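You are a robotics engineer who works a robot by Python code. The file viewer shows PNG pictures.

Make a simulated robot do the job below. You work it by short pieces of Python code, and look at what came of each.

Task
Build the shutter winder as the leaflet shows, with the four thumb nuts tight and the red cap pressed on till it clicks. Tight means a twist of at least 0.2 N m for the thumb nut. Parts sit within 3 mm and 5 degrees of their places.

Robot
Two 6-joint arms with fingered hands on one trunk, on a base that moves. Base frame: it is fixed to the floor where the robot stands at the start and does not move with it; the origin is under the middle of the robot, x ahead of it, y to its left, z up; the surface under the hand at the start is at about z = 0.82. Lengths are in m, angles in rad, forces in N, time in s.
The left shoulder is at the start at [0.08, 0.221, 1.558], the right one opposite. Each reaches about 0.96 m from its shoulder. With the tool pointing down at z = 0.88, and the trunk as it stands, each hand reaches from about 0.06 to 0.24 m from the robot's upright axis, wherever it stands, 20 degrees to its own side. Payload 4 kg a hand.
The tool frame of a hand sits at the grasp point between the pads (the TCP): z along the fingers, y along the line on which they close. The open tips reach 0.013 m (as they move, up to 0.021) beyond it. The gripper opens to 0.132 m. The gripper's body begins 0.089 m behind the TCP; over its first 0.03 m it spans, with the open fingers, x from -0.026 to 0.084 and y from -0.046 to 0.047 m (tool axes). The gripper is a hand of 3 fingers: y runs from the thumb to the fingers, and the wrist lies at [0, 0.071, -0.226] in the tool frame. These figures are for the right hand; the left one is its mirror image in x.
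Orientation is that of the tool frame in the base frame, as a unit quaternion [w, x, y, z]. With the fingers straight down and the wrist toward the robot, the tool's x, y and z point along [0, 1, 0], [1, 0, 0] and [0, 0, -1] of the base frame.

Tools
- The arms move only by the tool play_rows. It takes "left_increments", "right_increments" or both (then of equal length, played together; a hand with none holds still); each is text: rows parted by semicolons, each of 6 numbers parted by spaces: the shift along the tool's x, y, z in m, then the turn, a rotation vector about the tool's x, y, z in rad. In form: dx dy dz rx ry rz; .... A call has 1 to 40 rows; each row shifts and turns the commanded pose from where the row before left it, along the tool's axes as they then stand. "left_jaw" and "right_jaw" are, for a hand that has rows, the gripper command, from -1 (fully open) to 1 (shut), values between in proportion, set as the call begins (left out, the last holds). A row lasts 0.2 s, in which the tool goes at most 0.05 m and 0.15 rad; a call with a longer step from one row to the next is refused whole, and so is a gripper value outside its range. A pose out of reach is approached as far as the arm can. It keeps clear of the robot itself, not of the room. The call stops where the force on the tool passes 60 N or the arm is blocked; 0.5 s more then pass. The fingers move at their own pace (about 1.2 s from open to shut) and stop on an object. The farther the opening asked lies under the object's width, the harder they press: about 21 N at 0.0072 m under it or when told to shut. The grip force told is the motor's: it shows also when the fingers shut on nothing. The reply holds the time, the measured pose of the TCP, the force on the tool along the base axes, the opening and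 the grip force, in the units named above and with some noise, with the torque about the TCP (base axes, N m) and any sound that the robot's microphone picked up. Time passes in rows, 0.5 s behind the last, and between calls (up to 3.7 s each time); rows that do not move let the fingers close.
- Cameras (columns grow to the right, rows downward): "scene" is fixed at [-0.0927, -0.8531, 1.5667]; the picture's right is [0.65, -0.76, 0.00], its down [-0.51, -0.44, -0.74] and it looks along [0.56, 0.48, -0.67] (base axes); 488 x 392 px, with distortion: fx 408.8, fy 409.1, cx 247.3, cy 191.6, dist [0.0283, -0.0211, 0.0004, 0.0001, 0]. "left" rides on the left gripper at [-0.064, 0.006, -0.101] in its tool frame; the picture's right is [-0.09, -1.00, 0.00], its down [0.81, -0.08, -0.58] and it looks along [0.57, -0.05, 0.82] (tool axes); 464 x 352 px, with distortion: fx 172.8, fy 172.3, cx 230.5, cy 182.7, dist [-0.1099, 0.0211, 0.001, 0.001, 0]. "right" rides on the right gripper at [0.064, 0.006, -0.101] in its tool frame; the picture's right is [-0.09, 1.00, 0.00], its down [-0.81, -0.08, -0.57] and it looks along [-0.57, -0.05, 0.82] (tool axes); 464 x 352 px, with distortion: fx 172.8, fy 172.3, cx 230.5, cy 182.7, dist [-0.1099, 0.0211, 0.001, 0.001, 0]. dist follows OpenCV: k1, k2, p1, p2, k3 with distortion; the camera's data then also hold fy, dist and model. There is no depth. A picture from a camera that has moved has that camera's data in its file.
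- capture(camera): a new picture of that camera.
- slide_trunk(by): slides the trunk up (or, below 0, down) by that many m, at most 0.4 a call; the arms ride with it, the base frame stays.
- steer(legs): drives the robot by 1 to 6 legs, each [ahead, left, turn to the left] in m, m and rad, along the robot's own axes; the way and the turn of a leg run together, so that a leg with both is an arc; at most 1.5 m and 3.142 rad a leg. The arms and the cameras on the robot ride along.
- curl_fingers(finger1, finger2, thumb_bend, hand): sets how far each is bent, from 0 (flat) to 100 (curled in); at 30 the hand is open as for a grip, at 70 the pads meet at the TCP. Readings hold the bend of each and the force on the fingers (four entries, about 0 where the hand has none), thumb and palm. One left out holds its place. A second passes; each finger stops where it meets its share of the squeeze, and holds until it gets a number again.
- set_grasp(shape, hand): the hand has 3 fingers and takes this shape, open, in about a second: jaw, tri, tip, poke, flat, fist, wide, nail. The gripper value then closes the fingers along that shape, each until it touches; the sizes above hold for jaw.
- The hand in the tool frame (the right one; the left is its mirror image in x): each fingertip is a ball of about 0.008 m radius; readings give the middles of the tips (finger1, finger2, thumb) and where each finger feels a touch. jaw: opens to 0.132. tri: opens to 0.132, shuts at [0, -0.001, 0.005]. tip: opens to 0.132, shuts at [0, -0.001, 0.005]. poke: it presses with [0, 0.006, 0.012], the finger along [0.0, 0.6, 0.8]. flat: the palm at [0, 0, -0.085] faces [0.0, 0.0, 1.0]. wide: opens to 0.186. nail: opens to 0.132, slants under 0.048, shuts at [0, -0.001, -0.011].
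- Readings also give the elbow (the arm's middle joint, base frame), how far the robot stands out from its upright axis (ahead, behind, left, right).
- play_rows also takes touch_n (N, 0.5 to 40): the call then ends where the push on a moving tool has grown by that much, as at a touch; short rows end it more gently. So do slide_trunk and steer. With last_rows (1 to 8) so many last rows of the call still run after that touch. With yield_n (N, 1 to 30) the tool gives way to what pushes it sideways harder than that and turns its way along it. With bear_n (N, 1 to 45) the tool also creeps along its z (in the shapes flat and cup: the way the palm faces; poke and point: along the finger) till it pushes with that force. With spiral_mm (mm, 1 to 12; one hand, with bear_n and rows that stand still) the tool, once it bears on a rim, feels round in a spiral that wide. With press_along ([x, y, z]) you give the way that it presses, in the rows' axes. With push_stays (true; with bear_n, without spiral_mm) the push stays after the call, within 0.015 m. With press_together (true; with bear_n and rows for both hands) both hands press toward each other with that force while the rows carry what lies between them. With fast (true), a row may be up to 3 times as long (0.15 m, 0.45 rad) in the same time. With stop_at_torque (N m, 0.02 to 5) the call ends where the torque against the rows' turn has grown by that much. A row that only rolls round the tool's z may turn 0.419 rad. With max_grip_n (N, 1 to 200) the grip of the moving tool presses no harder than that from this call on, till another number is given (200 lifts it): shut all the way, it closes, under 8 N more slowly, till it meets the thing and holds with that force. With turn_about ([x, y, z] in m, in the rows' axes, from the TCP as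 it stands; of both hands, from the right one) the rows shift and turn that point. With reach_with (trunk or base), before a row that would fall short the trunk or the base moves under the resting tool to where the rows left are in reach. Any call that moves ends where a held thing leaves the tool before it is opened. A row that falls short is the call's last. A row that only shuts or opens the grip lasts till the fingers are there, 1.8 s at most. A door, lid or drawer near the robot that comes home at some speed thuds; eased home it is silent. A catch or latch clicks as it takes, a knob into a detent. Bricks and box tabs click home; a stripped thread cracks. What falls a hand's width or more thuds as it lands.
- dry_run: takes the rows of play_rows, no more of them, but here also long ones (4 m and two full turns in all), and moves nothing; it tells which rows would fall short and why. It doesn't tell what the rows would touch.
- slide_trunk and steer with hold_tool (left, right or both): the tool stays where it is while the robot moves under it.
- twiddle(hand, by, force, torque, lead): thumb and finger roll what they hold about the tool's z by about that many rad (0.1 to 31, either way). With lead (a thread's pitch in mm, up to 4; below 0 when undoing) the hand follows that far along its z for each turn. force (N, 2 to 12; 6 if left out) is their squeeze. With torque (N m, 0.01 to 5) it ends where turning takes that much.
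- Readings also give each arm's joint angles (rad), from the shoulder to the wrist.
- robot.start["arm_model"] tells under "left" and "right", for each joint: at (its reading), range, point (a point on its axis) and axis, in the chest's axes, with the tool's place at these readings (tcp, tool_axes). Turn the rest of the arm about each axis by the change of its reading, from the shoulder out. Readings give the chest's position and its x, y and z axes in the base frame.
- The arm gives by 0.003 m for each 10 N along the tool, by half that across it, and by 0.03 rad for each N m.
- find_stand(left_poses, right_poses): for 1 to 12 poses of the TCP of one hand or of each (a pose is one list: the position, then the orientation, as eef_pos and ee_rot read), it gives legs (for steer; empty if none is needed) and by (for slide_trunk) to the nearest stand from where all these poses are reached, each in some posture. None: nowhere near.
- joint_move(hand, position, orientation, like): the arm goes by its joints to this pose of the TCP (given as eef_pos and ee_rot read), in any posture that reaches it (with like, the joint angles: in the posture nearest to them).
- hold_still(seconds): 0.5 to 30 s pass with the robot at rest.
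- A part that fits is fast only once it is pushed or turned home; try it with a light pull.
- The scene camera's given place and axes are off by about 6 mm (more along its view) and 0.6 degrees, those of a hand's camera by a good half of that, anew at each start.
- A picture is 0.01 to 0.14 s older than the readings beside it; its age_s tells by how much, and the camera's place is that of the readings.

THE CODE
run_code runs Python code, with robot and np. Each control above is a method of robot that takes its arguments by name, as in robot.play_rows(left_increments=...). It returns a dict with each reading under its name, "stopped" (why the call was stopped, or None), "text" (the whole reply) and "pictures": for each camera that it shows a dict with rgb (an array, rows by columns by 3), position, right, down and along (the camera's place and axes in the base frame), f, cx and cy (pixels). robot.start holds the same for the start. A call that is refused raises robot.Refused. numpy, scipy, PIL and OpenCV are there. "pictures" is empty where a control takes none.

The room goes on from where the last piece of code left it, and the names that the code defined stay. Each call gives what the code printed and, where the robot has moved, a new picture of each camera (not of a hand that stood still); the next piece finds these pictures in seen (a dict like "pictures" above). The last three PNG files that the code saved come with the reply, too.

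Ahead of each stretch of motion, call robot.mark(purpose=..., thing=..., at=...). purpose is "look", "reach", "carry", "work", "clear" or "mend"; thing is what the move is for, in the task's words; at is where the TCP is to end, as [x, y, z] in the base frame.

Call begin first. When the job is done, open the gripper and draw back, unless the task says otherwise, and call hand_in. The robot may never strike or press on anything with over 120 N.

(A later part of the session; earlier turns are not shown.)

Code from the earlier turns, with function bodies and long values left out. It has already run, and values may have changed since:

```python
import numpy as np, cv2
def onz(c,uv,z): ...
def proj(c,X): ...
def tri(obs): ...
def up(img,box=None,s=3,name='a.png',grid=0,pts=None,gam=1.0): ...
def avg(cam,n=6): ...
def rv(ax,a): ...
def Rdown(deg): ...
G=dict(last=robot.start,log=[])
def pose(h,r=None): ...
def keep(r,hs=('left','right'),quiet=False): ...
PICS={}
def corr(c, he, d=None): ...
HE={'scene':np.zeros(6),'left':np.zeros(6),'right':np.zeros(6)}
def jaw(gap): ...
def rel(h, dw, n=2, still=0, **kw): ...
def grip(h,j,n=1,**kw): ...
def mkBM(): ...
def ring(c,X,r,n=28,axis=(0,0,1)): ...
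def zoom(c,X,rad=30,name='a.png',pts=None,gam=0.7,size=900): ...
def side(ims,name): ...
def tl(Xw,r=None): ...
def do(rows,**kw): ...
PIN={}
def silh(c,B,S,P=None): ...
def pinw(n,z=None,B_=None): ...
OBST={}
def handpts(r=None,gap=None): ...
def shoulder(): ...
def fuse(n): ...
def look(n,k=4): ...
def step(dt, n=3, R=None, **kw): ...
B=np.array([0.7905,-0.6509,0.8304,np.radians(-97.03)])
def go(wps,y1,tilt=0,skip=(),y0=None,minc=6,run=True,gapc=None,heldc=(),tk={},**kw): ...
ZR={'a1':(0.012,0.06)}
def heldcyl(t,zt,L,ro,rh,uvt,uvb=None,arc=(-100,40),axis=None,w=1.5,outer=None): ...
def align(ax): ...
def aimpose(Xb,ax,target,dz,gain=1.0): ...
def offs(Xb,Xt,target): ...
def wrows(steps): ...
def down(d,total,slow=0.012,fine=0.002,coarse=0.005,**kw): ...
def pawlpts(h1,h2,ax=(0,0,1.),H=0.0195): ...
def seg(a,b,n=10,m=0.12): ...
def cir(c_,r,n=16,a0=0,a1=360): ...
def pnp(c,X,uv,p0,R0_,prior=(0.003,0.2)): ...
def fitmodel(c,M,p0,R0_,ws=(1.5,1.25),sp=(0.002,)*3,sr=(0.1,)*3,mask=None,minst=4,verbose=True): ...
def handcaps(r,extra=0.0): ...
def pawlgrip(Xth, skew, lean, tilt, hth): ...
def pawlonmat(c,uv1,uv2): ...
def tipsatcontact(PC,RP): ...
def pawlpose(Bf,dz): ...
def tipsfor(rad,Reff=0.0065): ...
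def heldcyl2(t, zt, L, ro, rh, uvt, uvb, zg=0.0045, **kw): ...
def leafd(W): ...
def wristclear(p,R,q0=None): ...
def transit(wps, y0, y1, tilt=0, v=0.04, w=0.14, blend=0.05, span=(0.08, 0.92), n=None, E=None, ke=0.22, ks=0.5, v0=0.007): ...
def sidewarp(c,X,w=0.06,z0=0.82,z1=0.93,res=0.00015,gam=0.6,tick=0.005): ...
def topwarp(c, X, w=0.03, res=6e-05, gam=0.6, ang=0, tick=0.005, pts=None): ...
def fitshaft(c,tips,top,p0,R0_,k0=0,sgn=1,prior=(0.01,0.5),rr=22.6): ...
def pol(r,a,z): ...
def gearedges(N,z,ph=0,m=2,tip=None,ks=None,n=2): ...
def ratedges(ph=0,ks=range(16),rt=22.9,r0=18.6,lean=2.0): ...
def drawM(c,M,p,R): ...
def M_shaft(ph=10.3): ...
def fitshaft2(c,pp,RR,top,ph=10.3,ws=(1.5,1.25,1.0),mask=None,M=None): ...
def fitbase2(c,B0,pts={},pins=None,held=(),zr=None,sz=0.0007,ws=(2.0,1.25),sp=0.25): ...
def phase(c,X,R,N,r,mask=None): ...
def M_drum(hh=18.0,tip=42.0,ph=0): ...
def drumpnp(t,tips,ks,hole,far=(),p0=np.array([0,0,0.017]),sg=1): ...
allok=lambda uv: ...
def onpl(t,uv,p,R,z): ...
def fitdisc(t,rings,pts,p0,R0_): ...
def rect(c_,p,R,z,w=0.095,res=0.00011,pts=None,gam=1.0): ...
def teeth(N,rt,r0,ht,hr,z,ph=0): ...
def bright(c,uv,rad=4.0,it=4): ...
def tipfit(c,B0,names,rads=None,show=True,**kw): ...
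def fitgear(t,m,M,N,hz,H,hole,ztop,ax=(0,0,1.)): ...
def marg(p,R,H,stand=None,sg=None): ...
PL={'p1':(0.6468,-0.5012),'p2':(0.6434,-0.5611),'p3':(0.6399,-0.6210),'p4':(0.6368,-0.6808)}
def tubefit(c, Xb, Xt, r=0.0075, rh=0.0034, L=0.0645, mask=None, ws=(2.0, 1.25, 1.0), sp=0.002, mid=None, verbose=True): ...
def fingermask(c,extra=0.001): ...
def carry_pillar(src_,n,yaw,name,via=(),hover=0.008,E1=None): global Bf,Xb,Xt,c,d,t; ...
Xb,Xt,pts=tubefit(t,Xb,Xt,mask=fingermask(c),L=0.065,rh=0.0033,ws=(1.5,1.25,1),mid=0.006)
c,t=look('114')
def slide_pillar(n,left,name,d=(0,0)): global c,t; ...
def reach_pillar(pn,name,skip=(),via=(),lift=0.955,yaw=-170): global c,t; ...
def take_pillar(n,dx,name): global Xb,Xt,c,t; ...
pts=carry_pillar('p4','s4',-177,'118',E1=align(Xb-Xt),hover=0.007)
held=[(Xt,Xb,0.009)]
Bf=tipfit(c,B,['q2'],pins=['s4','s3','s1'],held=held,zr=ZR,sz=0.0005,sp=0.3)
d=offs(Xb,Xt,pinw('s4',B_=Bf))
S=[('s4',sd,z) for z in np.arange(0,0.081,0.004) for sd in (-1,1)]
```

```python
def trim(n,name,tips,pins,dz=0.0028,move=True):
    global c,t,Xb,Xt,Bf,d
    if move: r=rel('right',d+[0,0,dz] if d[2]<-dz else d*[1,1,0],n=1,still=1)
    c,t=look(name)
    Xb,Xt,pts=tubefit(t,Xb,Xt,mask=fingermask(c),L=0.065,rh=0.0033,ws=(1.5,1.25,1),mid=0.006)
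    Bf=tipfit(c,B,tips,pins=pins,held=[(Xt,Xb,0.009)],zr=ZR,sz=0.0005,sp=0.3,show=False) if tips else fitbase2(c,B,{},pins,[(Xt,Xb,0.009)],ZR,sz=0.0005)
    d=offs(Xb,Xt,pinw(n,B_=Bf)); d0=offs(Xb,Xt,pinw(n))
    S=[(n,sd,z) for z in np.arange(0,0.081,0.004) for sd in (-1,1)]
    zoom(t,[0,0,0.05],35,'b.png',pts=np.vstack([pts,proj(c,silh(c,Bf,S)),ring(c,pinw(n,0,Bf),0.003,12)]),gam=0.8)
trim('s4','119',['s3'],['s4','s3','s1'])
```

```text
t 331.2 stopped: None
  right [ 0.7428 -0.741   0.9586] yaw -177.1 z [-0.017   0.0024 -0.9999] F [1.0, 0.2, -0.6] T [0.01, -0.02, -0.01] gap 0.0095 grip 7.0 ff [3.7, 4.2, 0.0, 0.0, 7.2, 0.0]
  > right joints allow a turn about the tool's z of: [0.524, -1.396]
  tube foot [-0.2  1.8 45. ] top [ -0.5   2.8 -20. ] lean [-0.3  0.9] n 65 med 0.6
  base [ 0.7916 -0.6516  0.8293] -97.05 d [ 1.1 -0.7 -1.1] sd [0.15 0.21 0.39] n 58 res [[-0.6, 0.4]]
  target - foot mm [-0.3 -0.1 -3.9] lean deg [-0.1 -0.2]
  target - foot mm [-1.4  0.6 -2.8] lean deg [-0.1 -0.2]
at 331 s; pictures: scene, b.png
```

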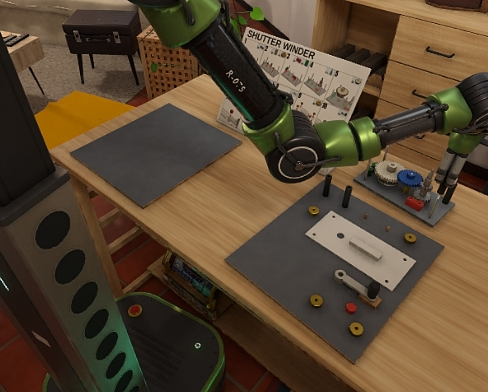

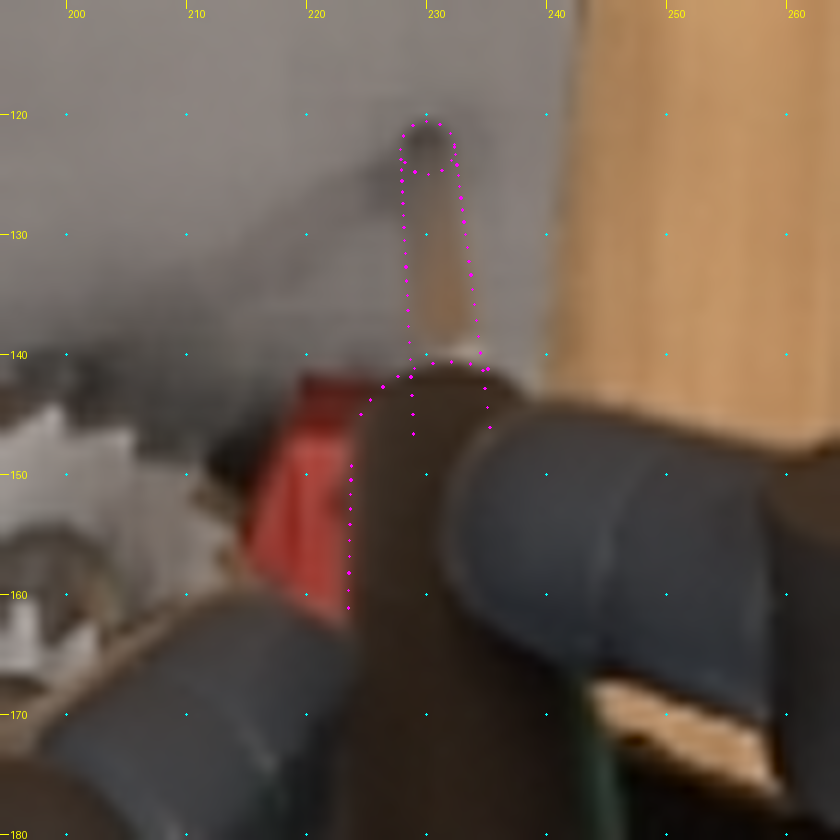

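```python
def thread_pillar(n,name):
    global c,t,Xb,Xt
    r=do(wrows([(d[0]*0.6,d[1]*0.6,-0.001),(0,0,-0.0015),(0,0,-0.002),(0,0,-0.003),(0,0,-0.0035)]),touch_n=2)
    c,t=look(name)
    Xb2,Xt2,pts=tubefit(t,Xb,Xt,mask=fingermask(c),L=0.065,rh=0.0033,ws=(3,2,1.25,1),mid=0.006)
    dd=offs(Xb2,Xt2,pinw(n))
    zoom(t,[0,0,0.02],45,'a.png',pts=pts,gam=0.6)
    ok=(not r['stopped']) and np.linalg.norm(Xb2-Xb)<0.0015 and np.linalg.norm(Xt2-Xt)<0.0015 and dd[2]>0.004
    Xb,Xt=Xb2,Xt2; print('threaded',ok); return ok
if thread_pillar('s4','120'): slide_pillar('s4',0.001,'121')
```

```text
t 332.6 stopped: None
  right [ 0.7433 -0.741   0.9478] yaw -177.1 z [-0.017   0.0024 -0.9999] F [0.1, -0.2, 0.4] T [0.04, -0.04, 0.01] gap 0.0095 grip 7.3 ff [3.7, 4.2, 0.1, 0.1, 7.0, 0.0]
  > right joints allow a turn about the tool's z of: [0.524, -1.396]
  tube foot [-0.2  1.7 45. ] top [ -0.6   2.8 -20. ] lean [-0.3  0.9] n 66 med 0.55
  target - foot mm [-1.2  0.2  7.6] lean deg [-0.1 -0.2]
threaded True
[('sh4', 17.9), ('s3', 18.3)] [('s3', 13.9), ('sh4', 16.2)]
t 336.8 stopped: None
  right [ 0.7427 -0.7401  0.8754] yaw -177.1 z [-0.0199  0.0023 -0.9998] F [-2.6, -1.0, 0.0] T [-0.02, 0.01, 0.0] gap 0.0102 grip 5.9 ff [4.0, 4.0, 0.0, 0.1, 3.9, 0.0]
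  > right joints allow a turn about the tool's z of: [0.524, -1.396]
foot above plate 0.010359982480223628
t 338.3 stopped: None
  right [ 0.744  -0.7397  0.8758] yaw -177.1 z [-0.017   0.0024 -0.9999] F [-1.0, -0.1, 0.0] T [-0.04, 0.01, 0.01] gap 0.0276 grip 0.1 ff [0.1, 0.0, 0.0, 0.1, 0.1, 0.0]
  > right joints allow a turn about the tool's z of: [0.524, -1.396]
  tube foot [ 740.  -739.5  828.9] top [ 739.3 -739.1  893.9] lean [-0.6  0.4] n 86 med 0.61
top above plate [ 0.1174  1.2108 63.5423]
at 338 s; pictures: scene, right, a.png, b.png
```

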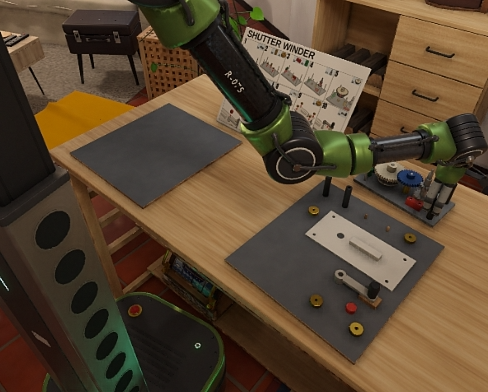

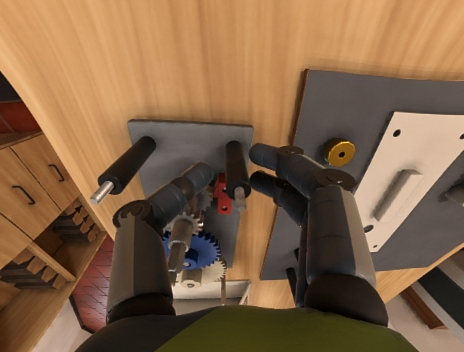

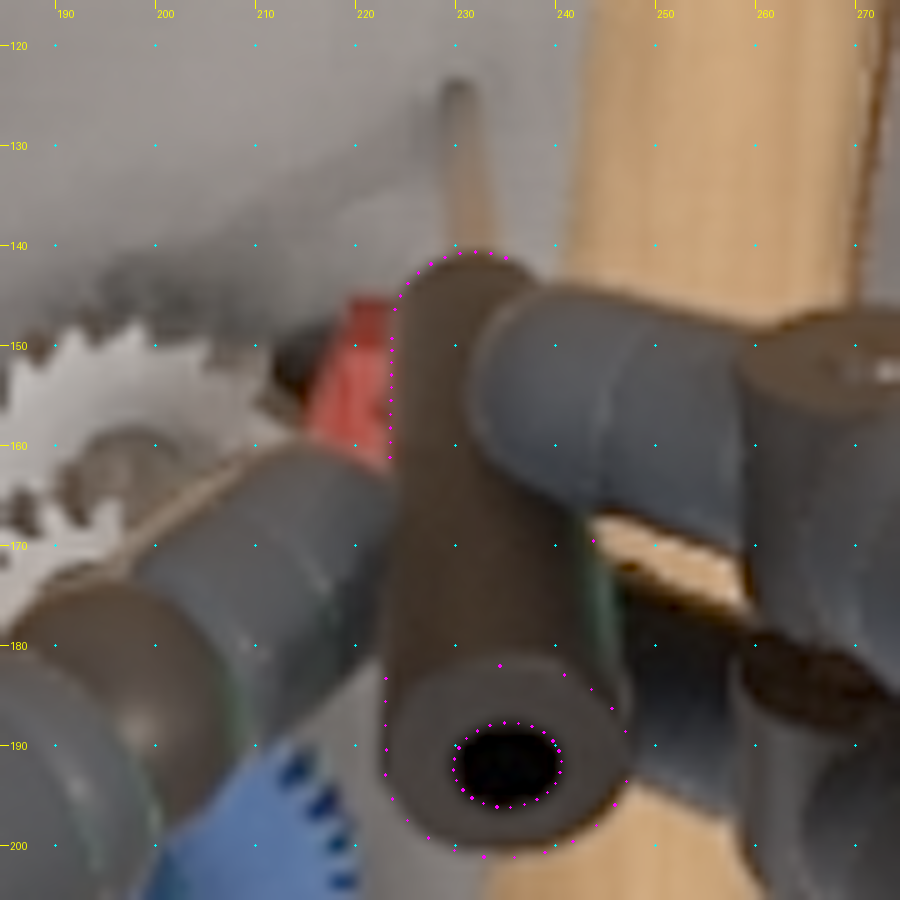

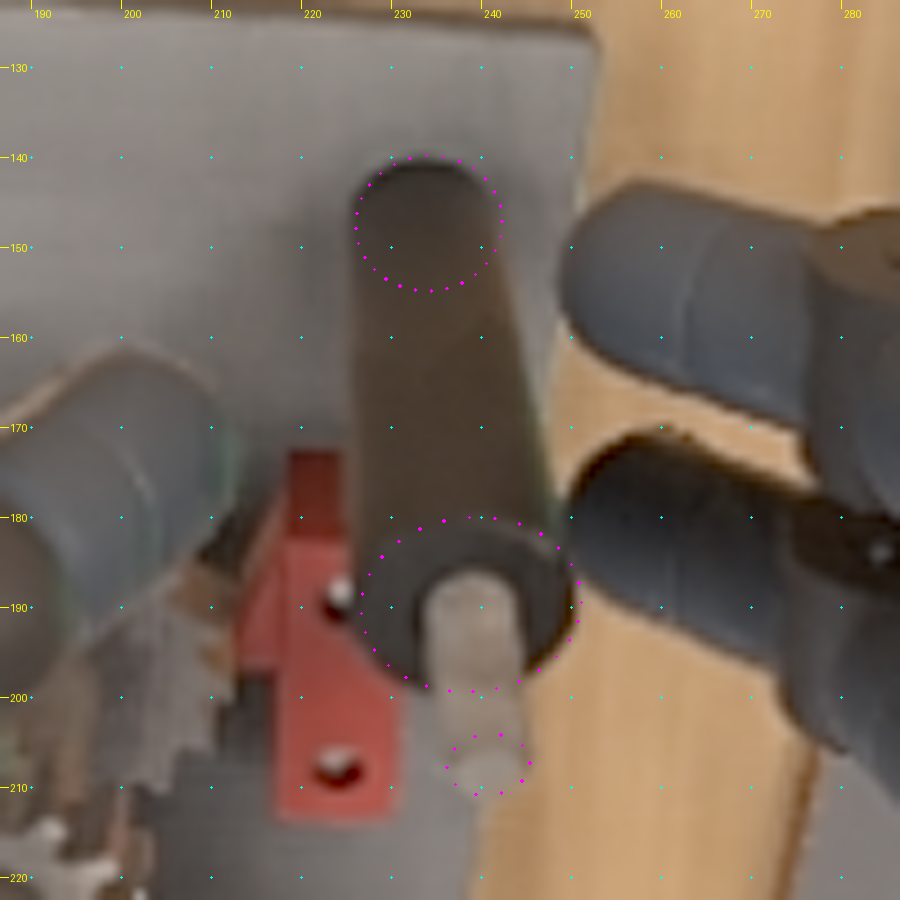

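```python
PIN.pop('sh',None)
m_=reach_pillar('p2','122',skip=('s4','pls4'),lift=0.945,yaw=-165)
```

```text
clear [('s3', 13.0), ('sh4', 15.0), ('pls3', 16.9), ('sh3', 20.0), ('sh2', 21.5)]
  check right rows 15 minmargin 0.55 endmargin 0.62 maxerr 0.0000 maxdq 0.14 q [ 0.68 -0.01  0.    1.77  0.43 -1.29  2.38]
t 341.7 stopped: None
  right [ 0.6435 -0.5597  0.8709] yaw -165.4 z [-0.0531 -0.0196 -0.9984] F [-0.3, 0.4, -0.6] T [-0.06, 0.02, 0.03] gap 0.0275 grip 0.0 ff [0.0, 0.0, 0.1, 0.0, 0.1, 0.0]
  > right joints allow a turn about the tool's z of: [0.524, -1.222]
  err right [-2.0936  0.8122  0.0305] mm [-0.2406 -0.345  -0.3581] deg
  tube foot [ 643.  -560.   824.9] top [ 642.4 -559.4  889.9] lean [-0.5  0.6] n 93 med 0.48
pillar in hand [0.4 1.4 4.6]
at 342 s; pictures: scene, right, a.png
```

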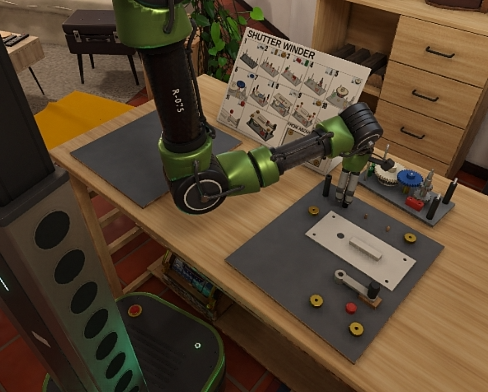

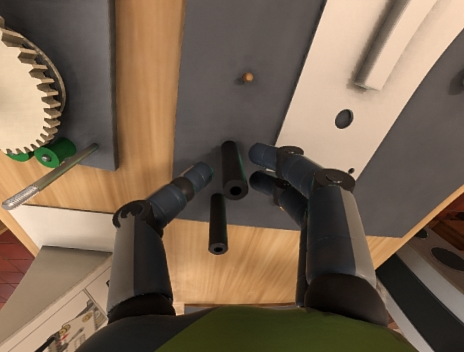

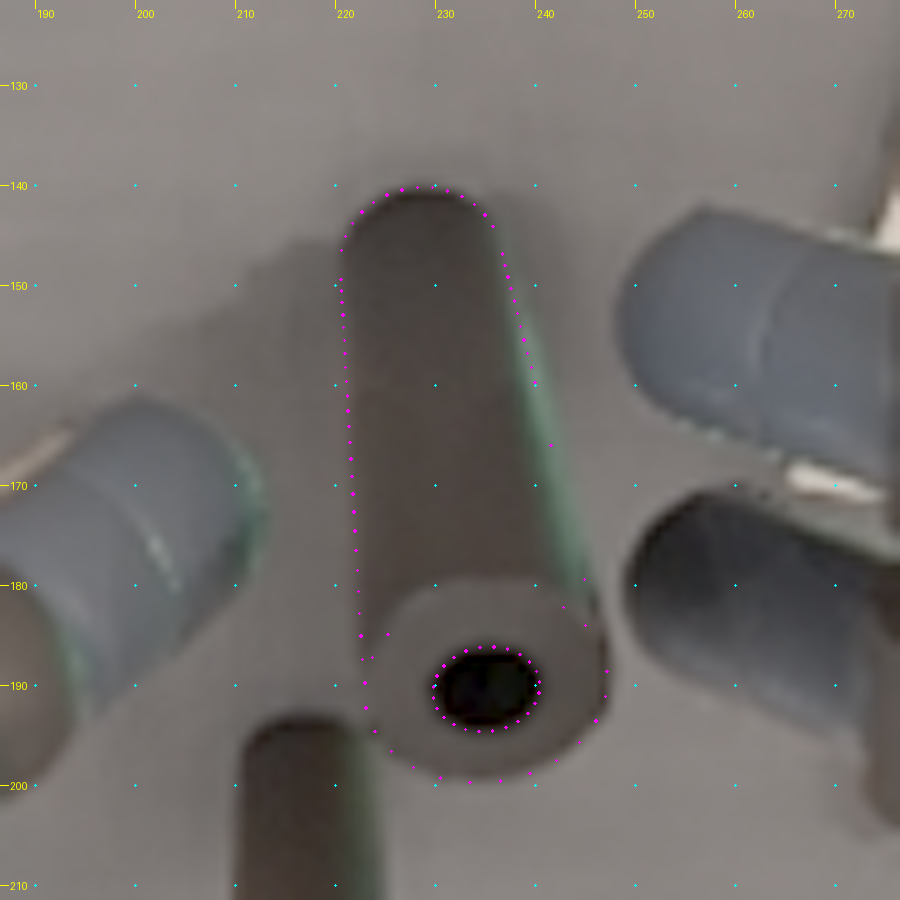

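```python
def take_pillar(n,dx,name):
    global c,t,Xb,Xt
    if abs(dx)>0.0008: do('%.5f 0 0 0 0 0'%dx)
    r=keep(robot.curl_fingers(finger1=69,finger2=69,thumb_bend=69,hand='right'),('right',)); print(r['right_fingertips'],r.get('right_touch'),r['right_bend'])
    robot.mark(purpose='carry',thing='pillar',at=[float(x) for x in pinw(n,0.060)])
    r=rel('right',[0,0,0.026],n=3); print(r['right_fingertips'],r.get('right_touch'),r['right_bend'])
    c,t=look(name)
    Xb,Xt,pts=tubefit(t,np.array([0,0.001,0.0445]),np.array([-0.0005,0.004,-0.0205]),mask=fingermask(c),L=0.065,rh=0.0033,ws=(4,2,1.25,1),mid=0.006)
    zoom(t,[0,0,0.005],45,'a.png',pts=pts,gam=0.5)
take_pillar('s2',0,'123')
```

```text
t 343.2 stopped: None
  right [ 0.6435 -0.5595  0.8704] yaw -165.4 z [-0.0531 -0.0196 -0.9984] F [0.6, -0.3, 0.4] T [-0.02, 0.02, -0.01] gap 0.0119 grip 3.9 ff [2.6, 1.4, 0.0, 0.1, 3.6, 0.0]
[[0.0123, 0.012, 0.0063], [-0.0117, 0.0095, 0.0043], [0.0, -0.0118, 0.0036]] [[0.0067, 0.0075, 0.0055], [-0.0051, 0.0064, 0.0044], [0.0006, -0.0052, 0.0041]] [67.0, 69.0, 68.0]
t 344.4 stopped: None
  right [ 0.6454 -0.5603  0.8961] yaw -165.4 z [-0.0531 -0.0196 -0.9984] F [0.7, -0.1, 0.1] T [-0.03, 0.02, 0.03] gap 0.0108 grip 5.5 ff [3.9, 1.8, 0.0, 0.0, 5.2, 0.1]
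  > right joints allow a turn about the tool's z of: [0.524, -1.047]
[[0.0113, 0.0112, 0.0068], [-0.0117, 0.0095, 0.0043], [0.0, -0.0118, 0.0036]] [[0.0067, 0.0065, 0.0054], [-0.0067, 0.0055, 0.005], [0.0008, -0.0046, 0.0045]] [68.0, 70.0, 68.0]
  tube foot [-0.5 -1.7 43.9] top [  1.2   5.  -20.8] lean [1.5 5.9] n 67 med 0.3
at 344 s; pictures: scene, right, a.png
```

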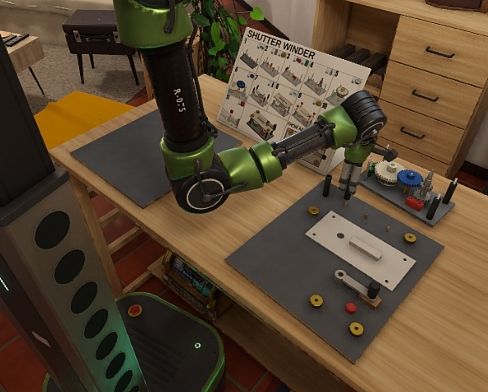

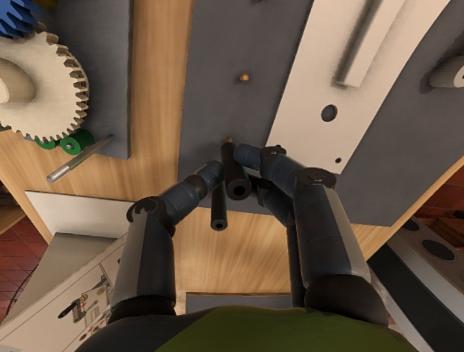

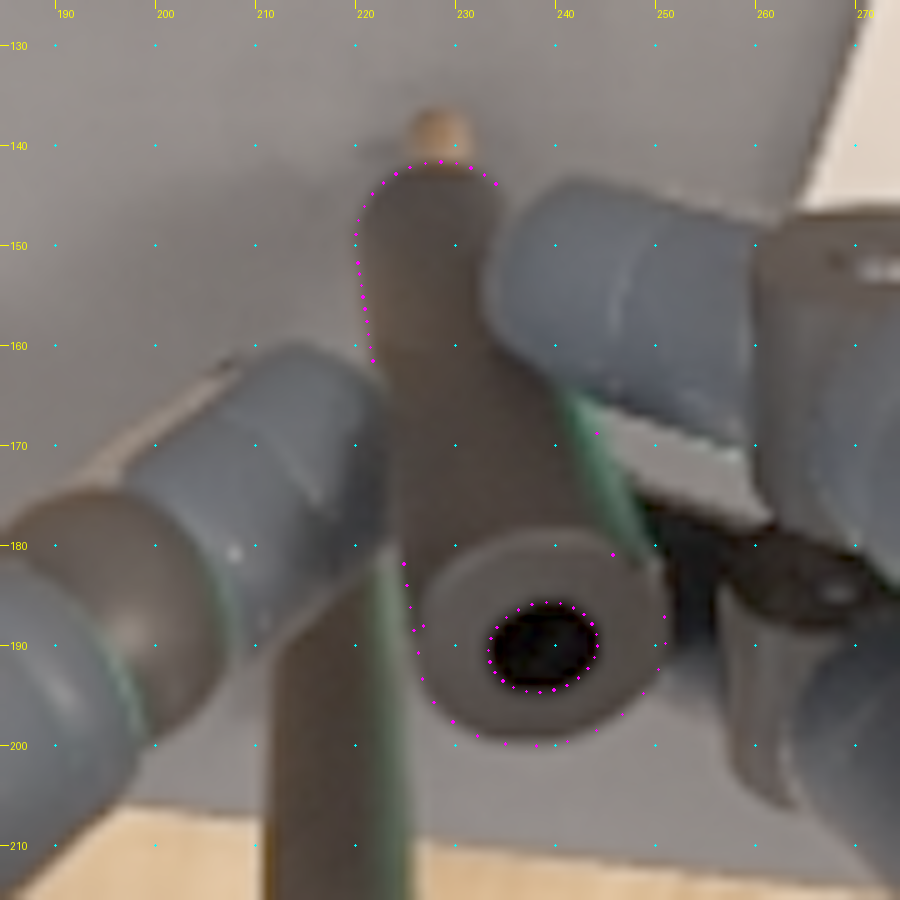

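```python
E1=align(Xb-Xt); R=Rdown(-166)@E1
print(wristclear(pinw('s2',0.062),R),wristclear(pinw('s2',0.13),R))
pts=carry_pillar('p2','s2',-166,'124',E1=E1,hover=0.007,via=[(np.array([0.75,-0.575,0.975]),0.05)])
ZR.update(s4=(0.066,0.078),s1=(0.003,0.066),s2=(0.003,0.066))
trim('s2','125',[],['s1','s2'],move=False)
up(c,None,2,'a.png')
```

```text
{'m': np.float64(0.48), 'cyl': 82, 'low': 60, 'fore': 90, 'palm': 56} {'m': np.float64(0.42), 'cyl': 118, 'low': 64, 'fore': 130, 'palm': 53}
  clear [('s1', 24.1), ('table', 25.0), ('p1', 35.2), ('dh', 45.4), ('a1', 46.1)]
  check right rows 13 minmargin 0.40 endmargin 0.41 maxerr 0.0000 maxdq 0.10 q [ 0.49  0.53  0.    1.28  0.28 -1.29  2.59]
t 347.3 stopped: None
  right [ 0.8434 -0.5619  0.9605] yaw -165.8 z [-0.0971 -0.0434 -0.9943] F [0.0, 0.6, 0.1] T [-0.05, 0.01, 0.04] gap 0.0108 grip 5.6 ff [4.1, 1.9, 0.0, 0.1, 5.3, 0.1]
  > right joints allow a turn about the tool's z of: [0.349, -1.745]
  err right [-1.0356 -1.6877 -0.6984] mm [0.4041 0.1638 0.2167] deg
[[0.0113, 0.0112, 0.0068], [-0.0117, 0.0095, 0.0043], [0.0, -0.0118, 0.0036]] [[0.0066, 0.0067, 0.0053], [-0.0053, 0.0052, 0.004], [0.0008, -0.005, 0.005]]
  tube foot [-0.7 -1.8 43.9] top [  1.1   5.1 -20.7] lean [1.6 6. ] n 68 med 0.42
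  tube foot [-0.7 -1.8 44. ] top [  1.1   5.1 -20.6] lean [1.6 6. ] n 68 med 0.44
  base [ 0.7894 -0.65    0.8304] -97.02 d [-1.1  0.9 -0. ] sd [0.39 0.75 0.5 ] n 35 res 
  target - foot mm [-0.2  2.2 -6.6] lean deg [-0.1  0.4]
  target - foot mm [ 0.9  1.3 -6.6] lean deg [-0.1  0.4]
at 347 s; pictures: scene, right, b.png, a.png
```

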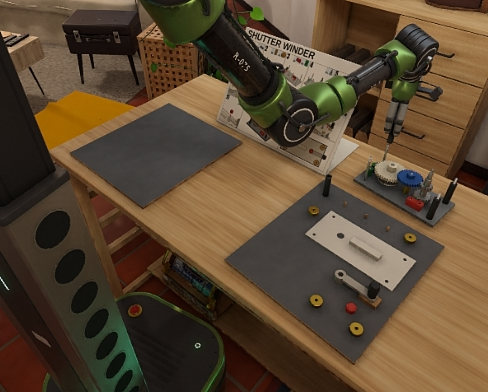

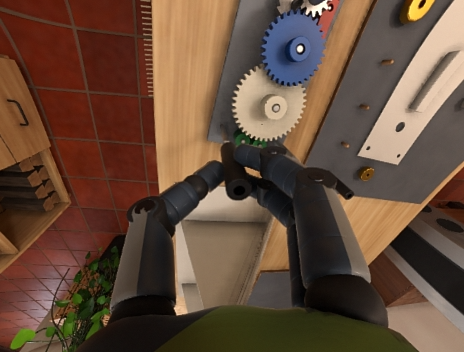

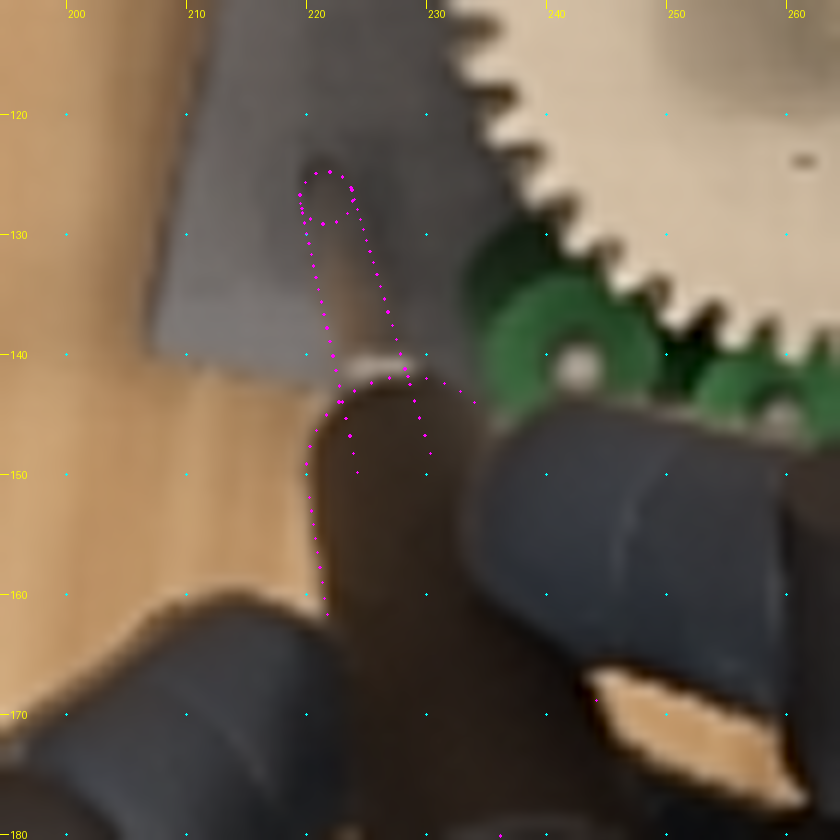

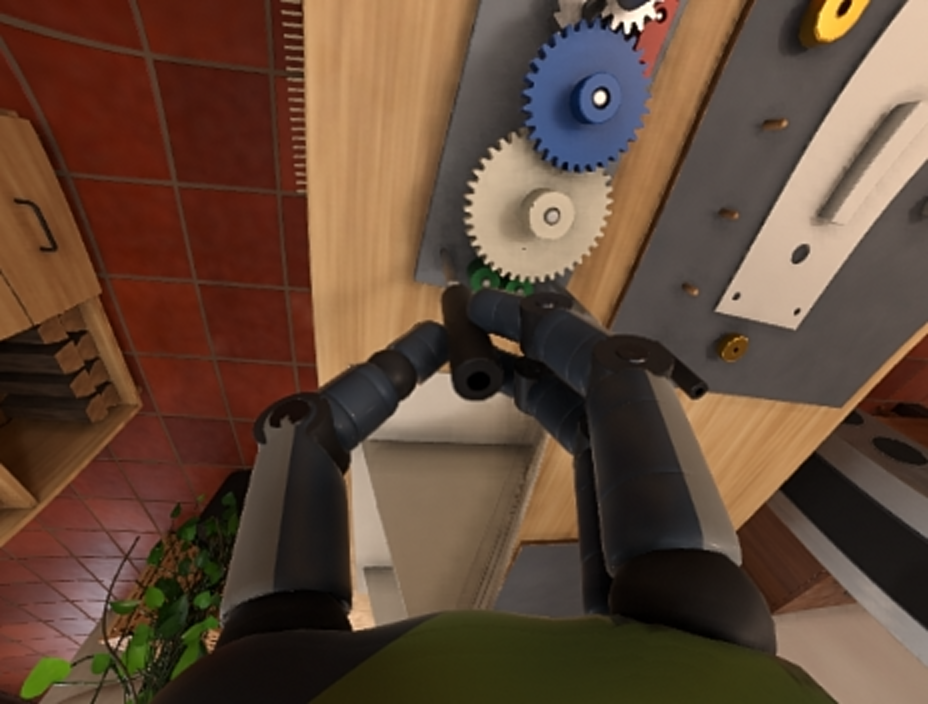

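```python
Bf=tipfit(c,B,['a2','r2'],pins=['s2'],held=[(Xt,Xb,0.009)],zr=ZR,sz=0.0005,sp=0.3,show=False)
d=offs(Xb,Xt,pinw('s2',B_=Bf))
trim('s2','126',['a2','r2'],['s2'])
```

```text
base [ 0.7899 -0.6516  0.8306] -97.01 d [-0.6 -0.7  0.2] sd [0.21 0.19 0.38] n 34 res [[-0.0, 0.0], [-0.3, 0.0]]
  target - foot mm [ 0.3  0.7 -6.4] lean deg [-0.1  0.4]
t 348.1 stopped: None
  right [ 0.8452 -0.5607  0.9597] yaw -165.8 z [-0.0967 -0.0462 -0.9942] F [0.0, -0.4, 0.6] T [0.01, -0.02, 0.01] gap 0.0108 grip 5.4 ff [4.0, 1.9, 0.0, 0.0, 5.2, 0.0]
  > right joints allow a turn about the tool's z of: [0.349, -1.745]
  tube foot [-0.6 -1.8 43.9] top [  1.1   5.1 -20.7] lean [1.5 6. ] n 67 med 0.42
  base [ 0.7908 -0.6511  0.831 ] -96.98 d [ 0.3 -0.2  0.6] sd [0.2  0.19 0.37] n 32 res [[-0.1, 0.2], [-0.2, -0.4]]
  target - foot mm [ 0.1  0.1 -4.5] lean deg [-0.2  0.4]
  target - foot mm [-0.1  0.2 -5. ] lean deg [-0.2  0.4]
at 348 s; pictures: scene, b.png
```

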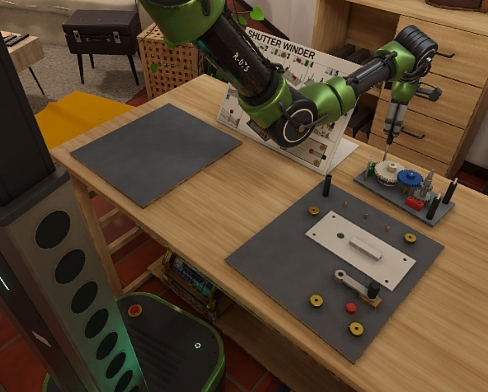

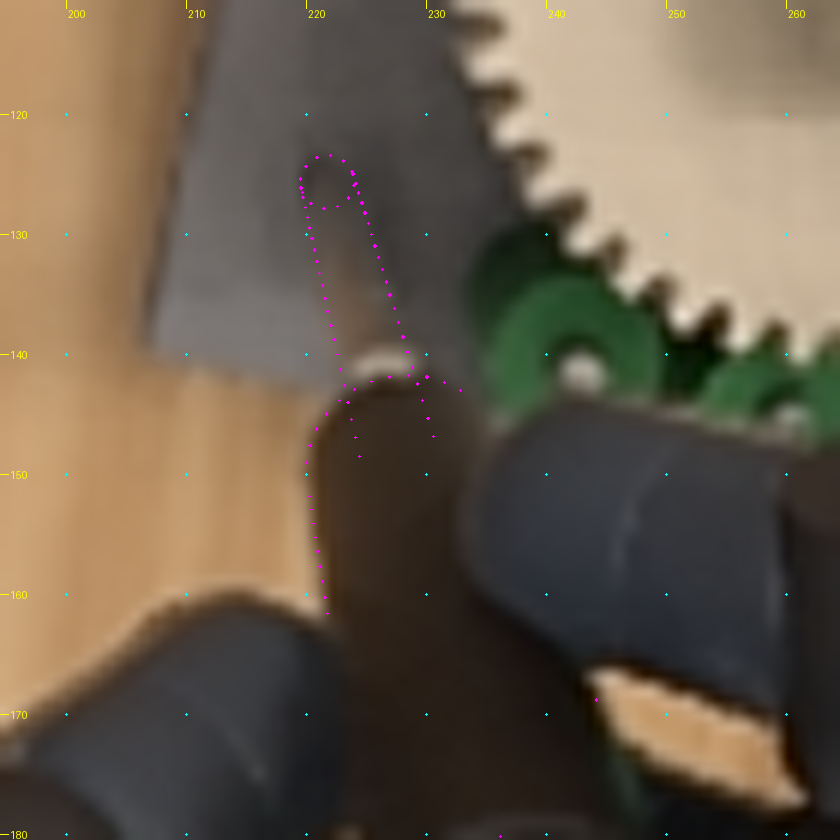

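```python
if thread_pillar('s2','127'): slide_pillar('s2',0.021,'128')
```

```text
t 349.6 stopped: None
  right [ 0.8444 -0.5592  0.9465] yaw -165.8 z [-0.0967 -0.0462 -0.9942] F [-0.7, 0.5, 1.0] T [-0.02, -0.04, -0.01] gap 0.0108 grip 5.6 ff [4.1, 2.0, 0.1, 0.0, 5.1, 0.0]
  > right joints allow a turn about the tool's z of: [0.349, -1.571]
  tube foot [-0.5 -1.6 44.2] top [  0.8   4.9 -20.4] lean [1.1 5.8] n 66 med 0.4
  target - foot mm [-0.3 -1.1  7.9] lean deg [-0.2 -0.1]
threaded True
[('dg', 11.5), ('dh', 19.9)] [('dg', 11.5), ('dh', 16.4)]
t 350.9 stopped: stopped in row 3 (right hand): the force on the tool changed by as much as was asked; the commanded pose now lies on the row's line, as far along as the tool got
  right [ 0.8453 -0.5604  0.9367] yaw -165.8 z [-0.0967 -0.0462 -0.9942] F [0.6, 0.0, 0.4] T [-0.02, -0.01, -0.03] gap 0.0113 grip 2.9 ff [2.6, 0.4, 0.0, 0.0, 3.0, 0.0]
  > right joints allow a turn about the tool's z of: [0.349, -1.571]
  > stopped in row 3 (right hand): the force on the tool changed by as much as was asked; the commanded pose now lies on the row's line, as far along as the tool got
foot above plate 62.14887988277928
at 351 s; pictures: scene, right, a.png
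```

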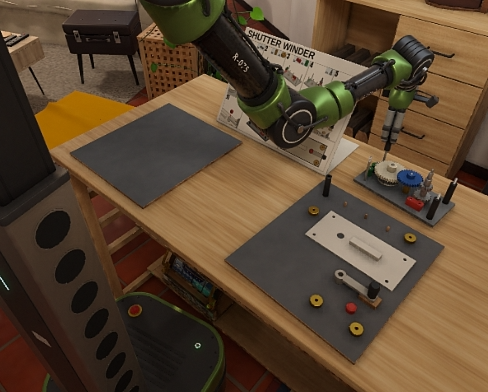

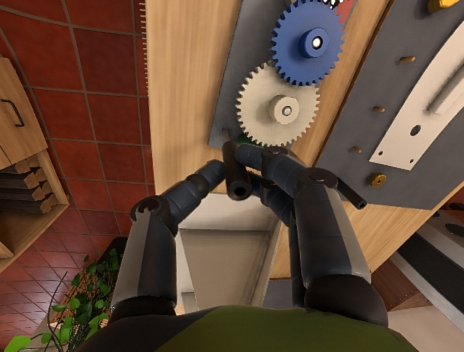

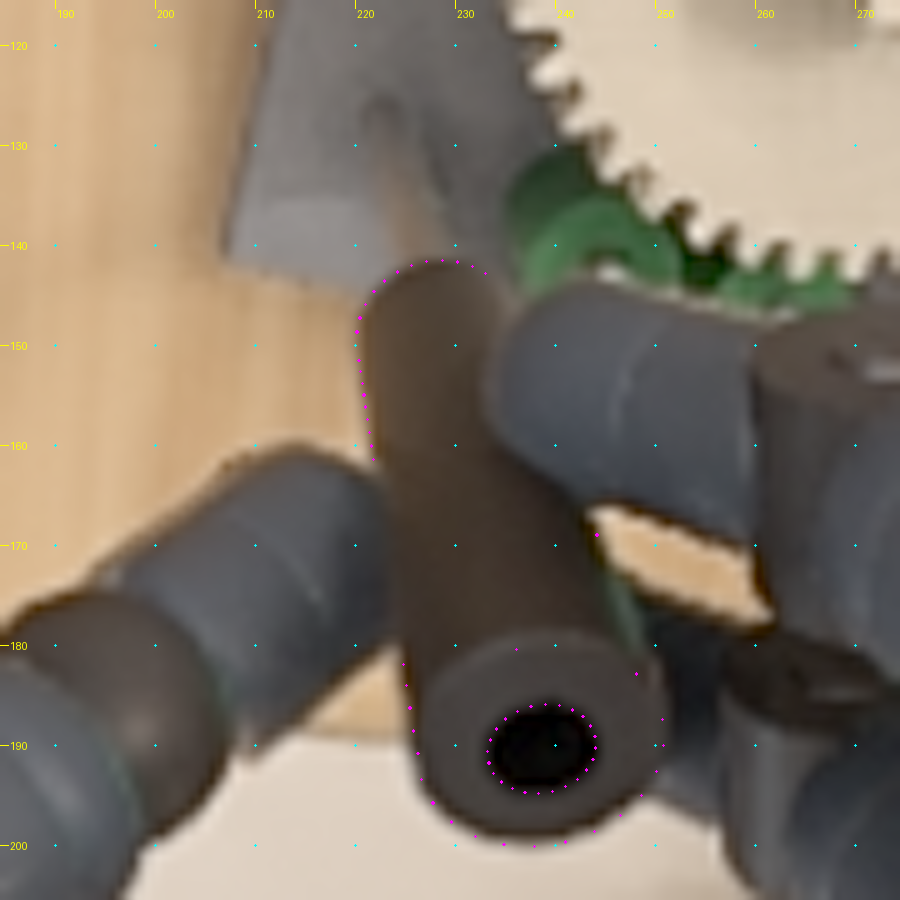

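```python
c,t=look('128')
Xb2,Xt2,pts=tubefit(t,Xb,Xt,mask=fingermask(c),L=0.065,rh=0.0033,ws=(3,2,1.25,1),mid=0.006)
Bf=tipfit(c,B,['a2'],pins=['s2'],held=[(Xt,Xb,0.009)],zr=ZR,sz=0.0005,sp=0.3,show=False)
dd=offs(Xb2,Xt2,pinw('s2',B_=Bf)); print(G['last']['right_fingertips'],G['last'].get('right_touch'))
side([up(PICS[n],(205,115,265,205),9,None,grid=10,gam=0.6) for n in('127R','128R')],'a.png')
s=corr(avg('scene',8),HE['scene']); zoom(s,np.array([370,110.]),75,'b.png')
```

```text
tube foot [ 0.4 -0.2 44.8] top [ -0.1   5.4 -20. ] lean [-0.4  4.9] n 66 med 0.44
  base [ 0.7907 -0.6513  0.8305] -97.06 d [ 0.2 -0.4  0.1] sd [0.2  0.2  0.39] n 20 res [[-0.0, -0.0]]
  target - foot mm [ 0.7  0.1 18.5] lean deg [-0.7 -1.9]
[[0.0122, 0.012, 0.006], [-0.0124, 0.0126, 0.007], [0.0003, -0.0106, 0.0052]] [[0.0071, 0.0076, 0.0065], [-0.0058, 0.0069, 0.0068], [0.0003, -0.0043, 0.0068]]
at 351 s; pictures: a.png, b.png
```

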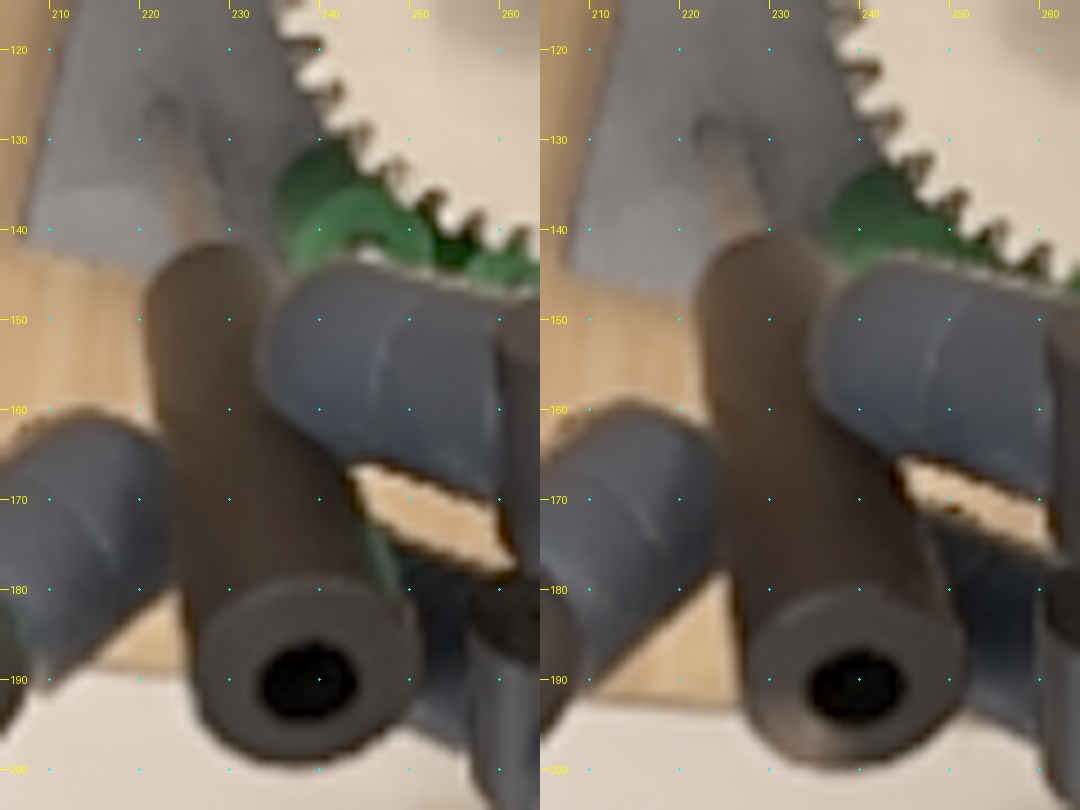

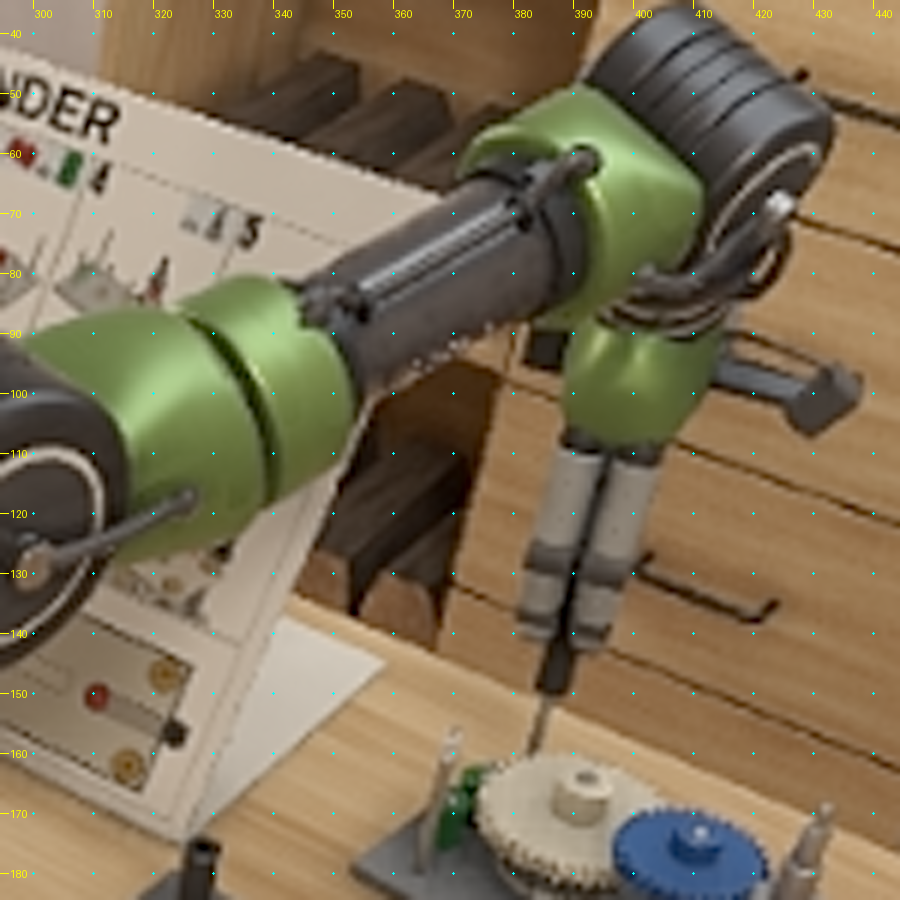

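```python
Xb,Xt=Xb2,Xt2
r=do(wrows([(0.0005,0.001,-0.003)]+[(0,0,-0.0055)]*7),touch_n=5)
p1,R1=pose('right'); print('foot above plate',((p1+R1@Xb)[2]-B[2])*1000)
def release_pillar(n,name):
    global c,t
    robot.mark(purpose='clear',thing='pillar',at=[float(x) for x in pose('right')[0]+[0,0,0.05]])
    r=grip('right',jaw(0.026),2)
    c,t=look(name)
    b_,T_,pts=tubefit(c,pinw(n,0),pinw(n,0.0645),mask=fingermask(c),L=0.065,rh=0.0033,ws=(3,2,1.25,1)); print('top above plate',(T_-pinw(n,0))*1000)
    zoom(c,pinw(n,0.045),50,'b.png',pts=np.vstack([ring(c,pinw(n,0.0645),0.0075),ring(c,pinw(n),0.0025,10),ring(c,pinw(n,0),0.0075)]),gam=0.6)
    w_=pinw(n); OBST['pl'+n]=(w_[0],w_[1],0.0075,0.83,0.895)
if not r['stopped']: release_pillar('s2','129')
```

```text
t 353.2 stopped: None
  right [ 0.8441 -0.5583  0.8961] yaw -165.8 z [-0.0967 -0.0462 -0.9942] F [2.5, -1.2, 0.6] T [-0.01, -0.02, 0.01] gap 0.011 grip 5.4 ff [3.2, 0.8, 0.0, 0.0, 4.8, 0.0]
  > right joints allow a turn about the tool's z of: [0.349, -1.222]
foot above plate 21.181743698069578
t 354.3 stopped: None
  right [ 0.8432 -0.558   0.8949] yaw -165.8 z [-0.0955 -0.0447 -0.9944] F [-0.2, 0.0, 0.0] T [0.01, 0.0, -0.01] gap 0.0256 grip 0.1 ff [0.1, 0.0, 0.1, 0.0, 0.0, 0.0]
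  > right joints allow a turn about the tool's z of: [0.349, -1.222]
  tube foot [ 840.5 -563.4  833.2] top [ 841.4 -564.3  898.2] lean [ 0.8 -0.8] n 91 med 0.46
top above plate [-0.3829 -2.7935 67.7983]
at 354 s; pictures: scene, right, b.png
```

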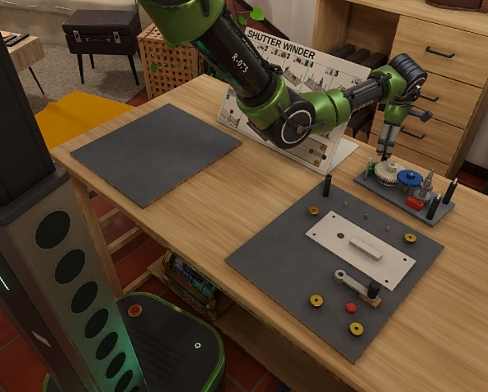

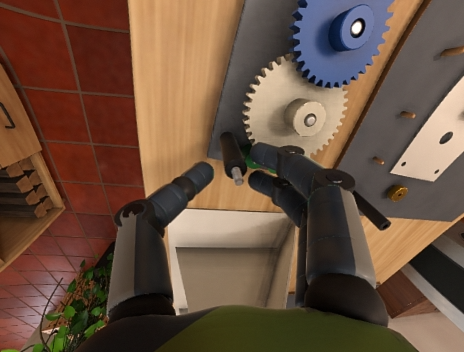

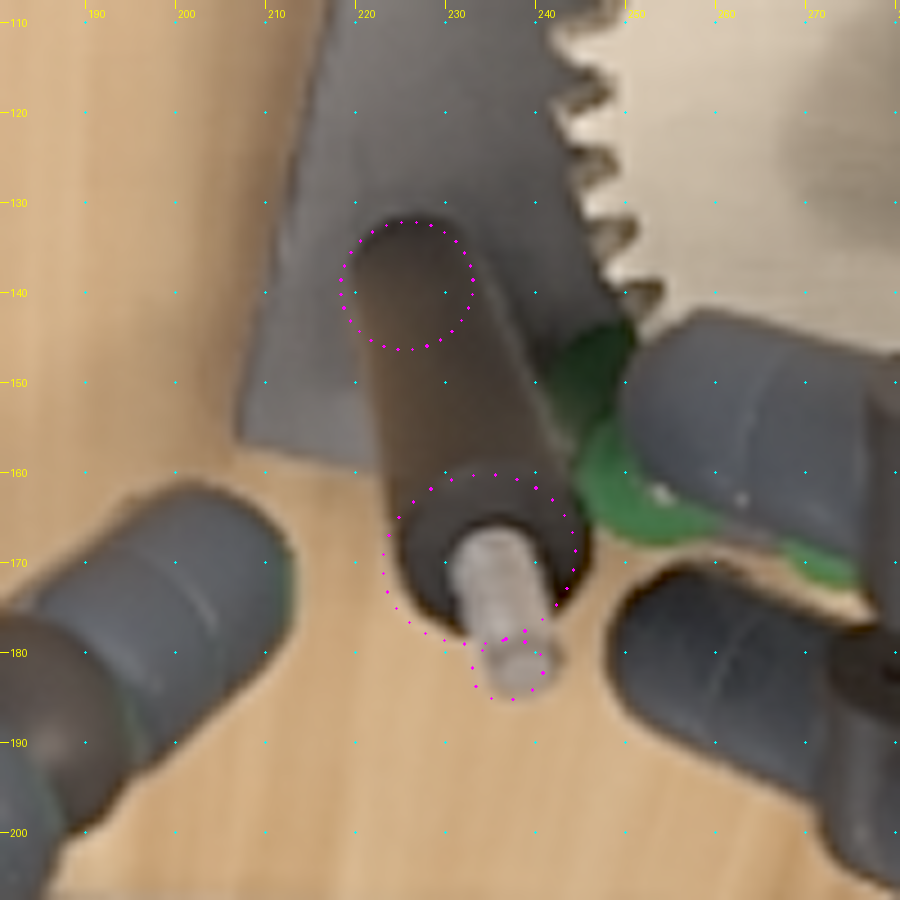

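```python
m_=reach_pillar('p1','130',skip=('s2','pls2'),lift=0.945,yaw=-162,via=[(np.array([0.75,-0.545,0.945]),0.04)])
```

```text
clear [('dg', 11.5), ('dh', 15.2), ('a1', 20.5), ('s1', 23.5), ('r2', 28.7)]
  check right rows 15 minmargin 0.43 endmargin 0.53 maxerr 0.0000 maxdq 0.17 q [ 0.53 -0.07  0.    1.83  0.39 -1.25  2.47]
t 357.7 stopped: None
  right [ 0.6489 -0.5009  0.8719] yaw -162.1 z [-0.0629 -0.0185 -0.9978] F [0.4, 0.3, -0.5] T [-0.02, -0.01, 0.0] gap 0.0269 grip 0.1 ff [0.0, 0.1, 0.0, 0.0, 0.0, 0.0]
  > right joints allow a turn about the tool's z of: [0.349, -1.222]
  err right [-0.0598 -0.4018  1.0305] mm [ 0.0153  0.277  -0.0915] deg
  tube foot [ 645.9 -500.6  826.7] top [ 645.9 -500.5  891.7] lean [-0.   0.1] n 100 med 0.48
pillar in hand [-1.3  2.5  5.7]
at 358 s; pictures: scene, right, a.png
```

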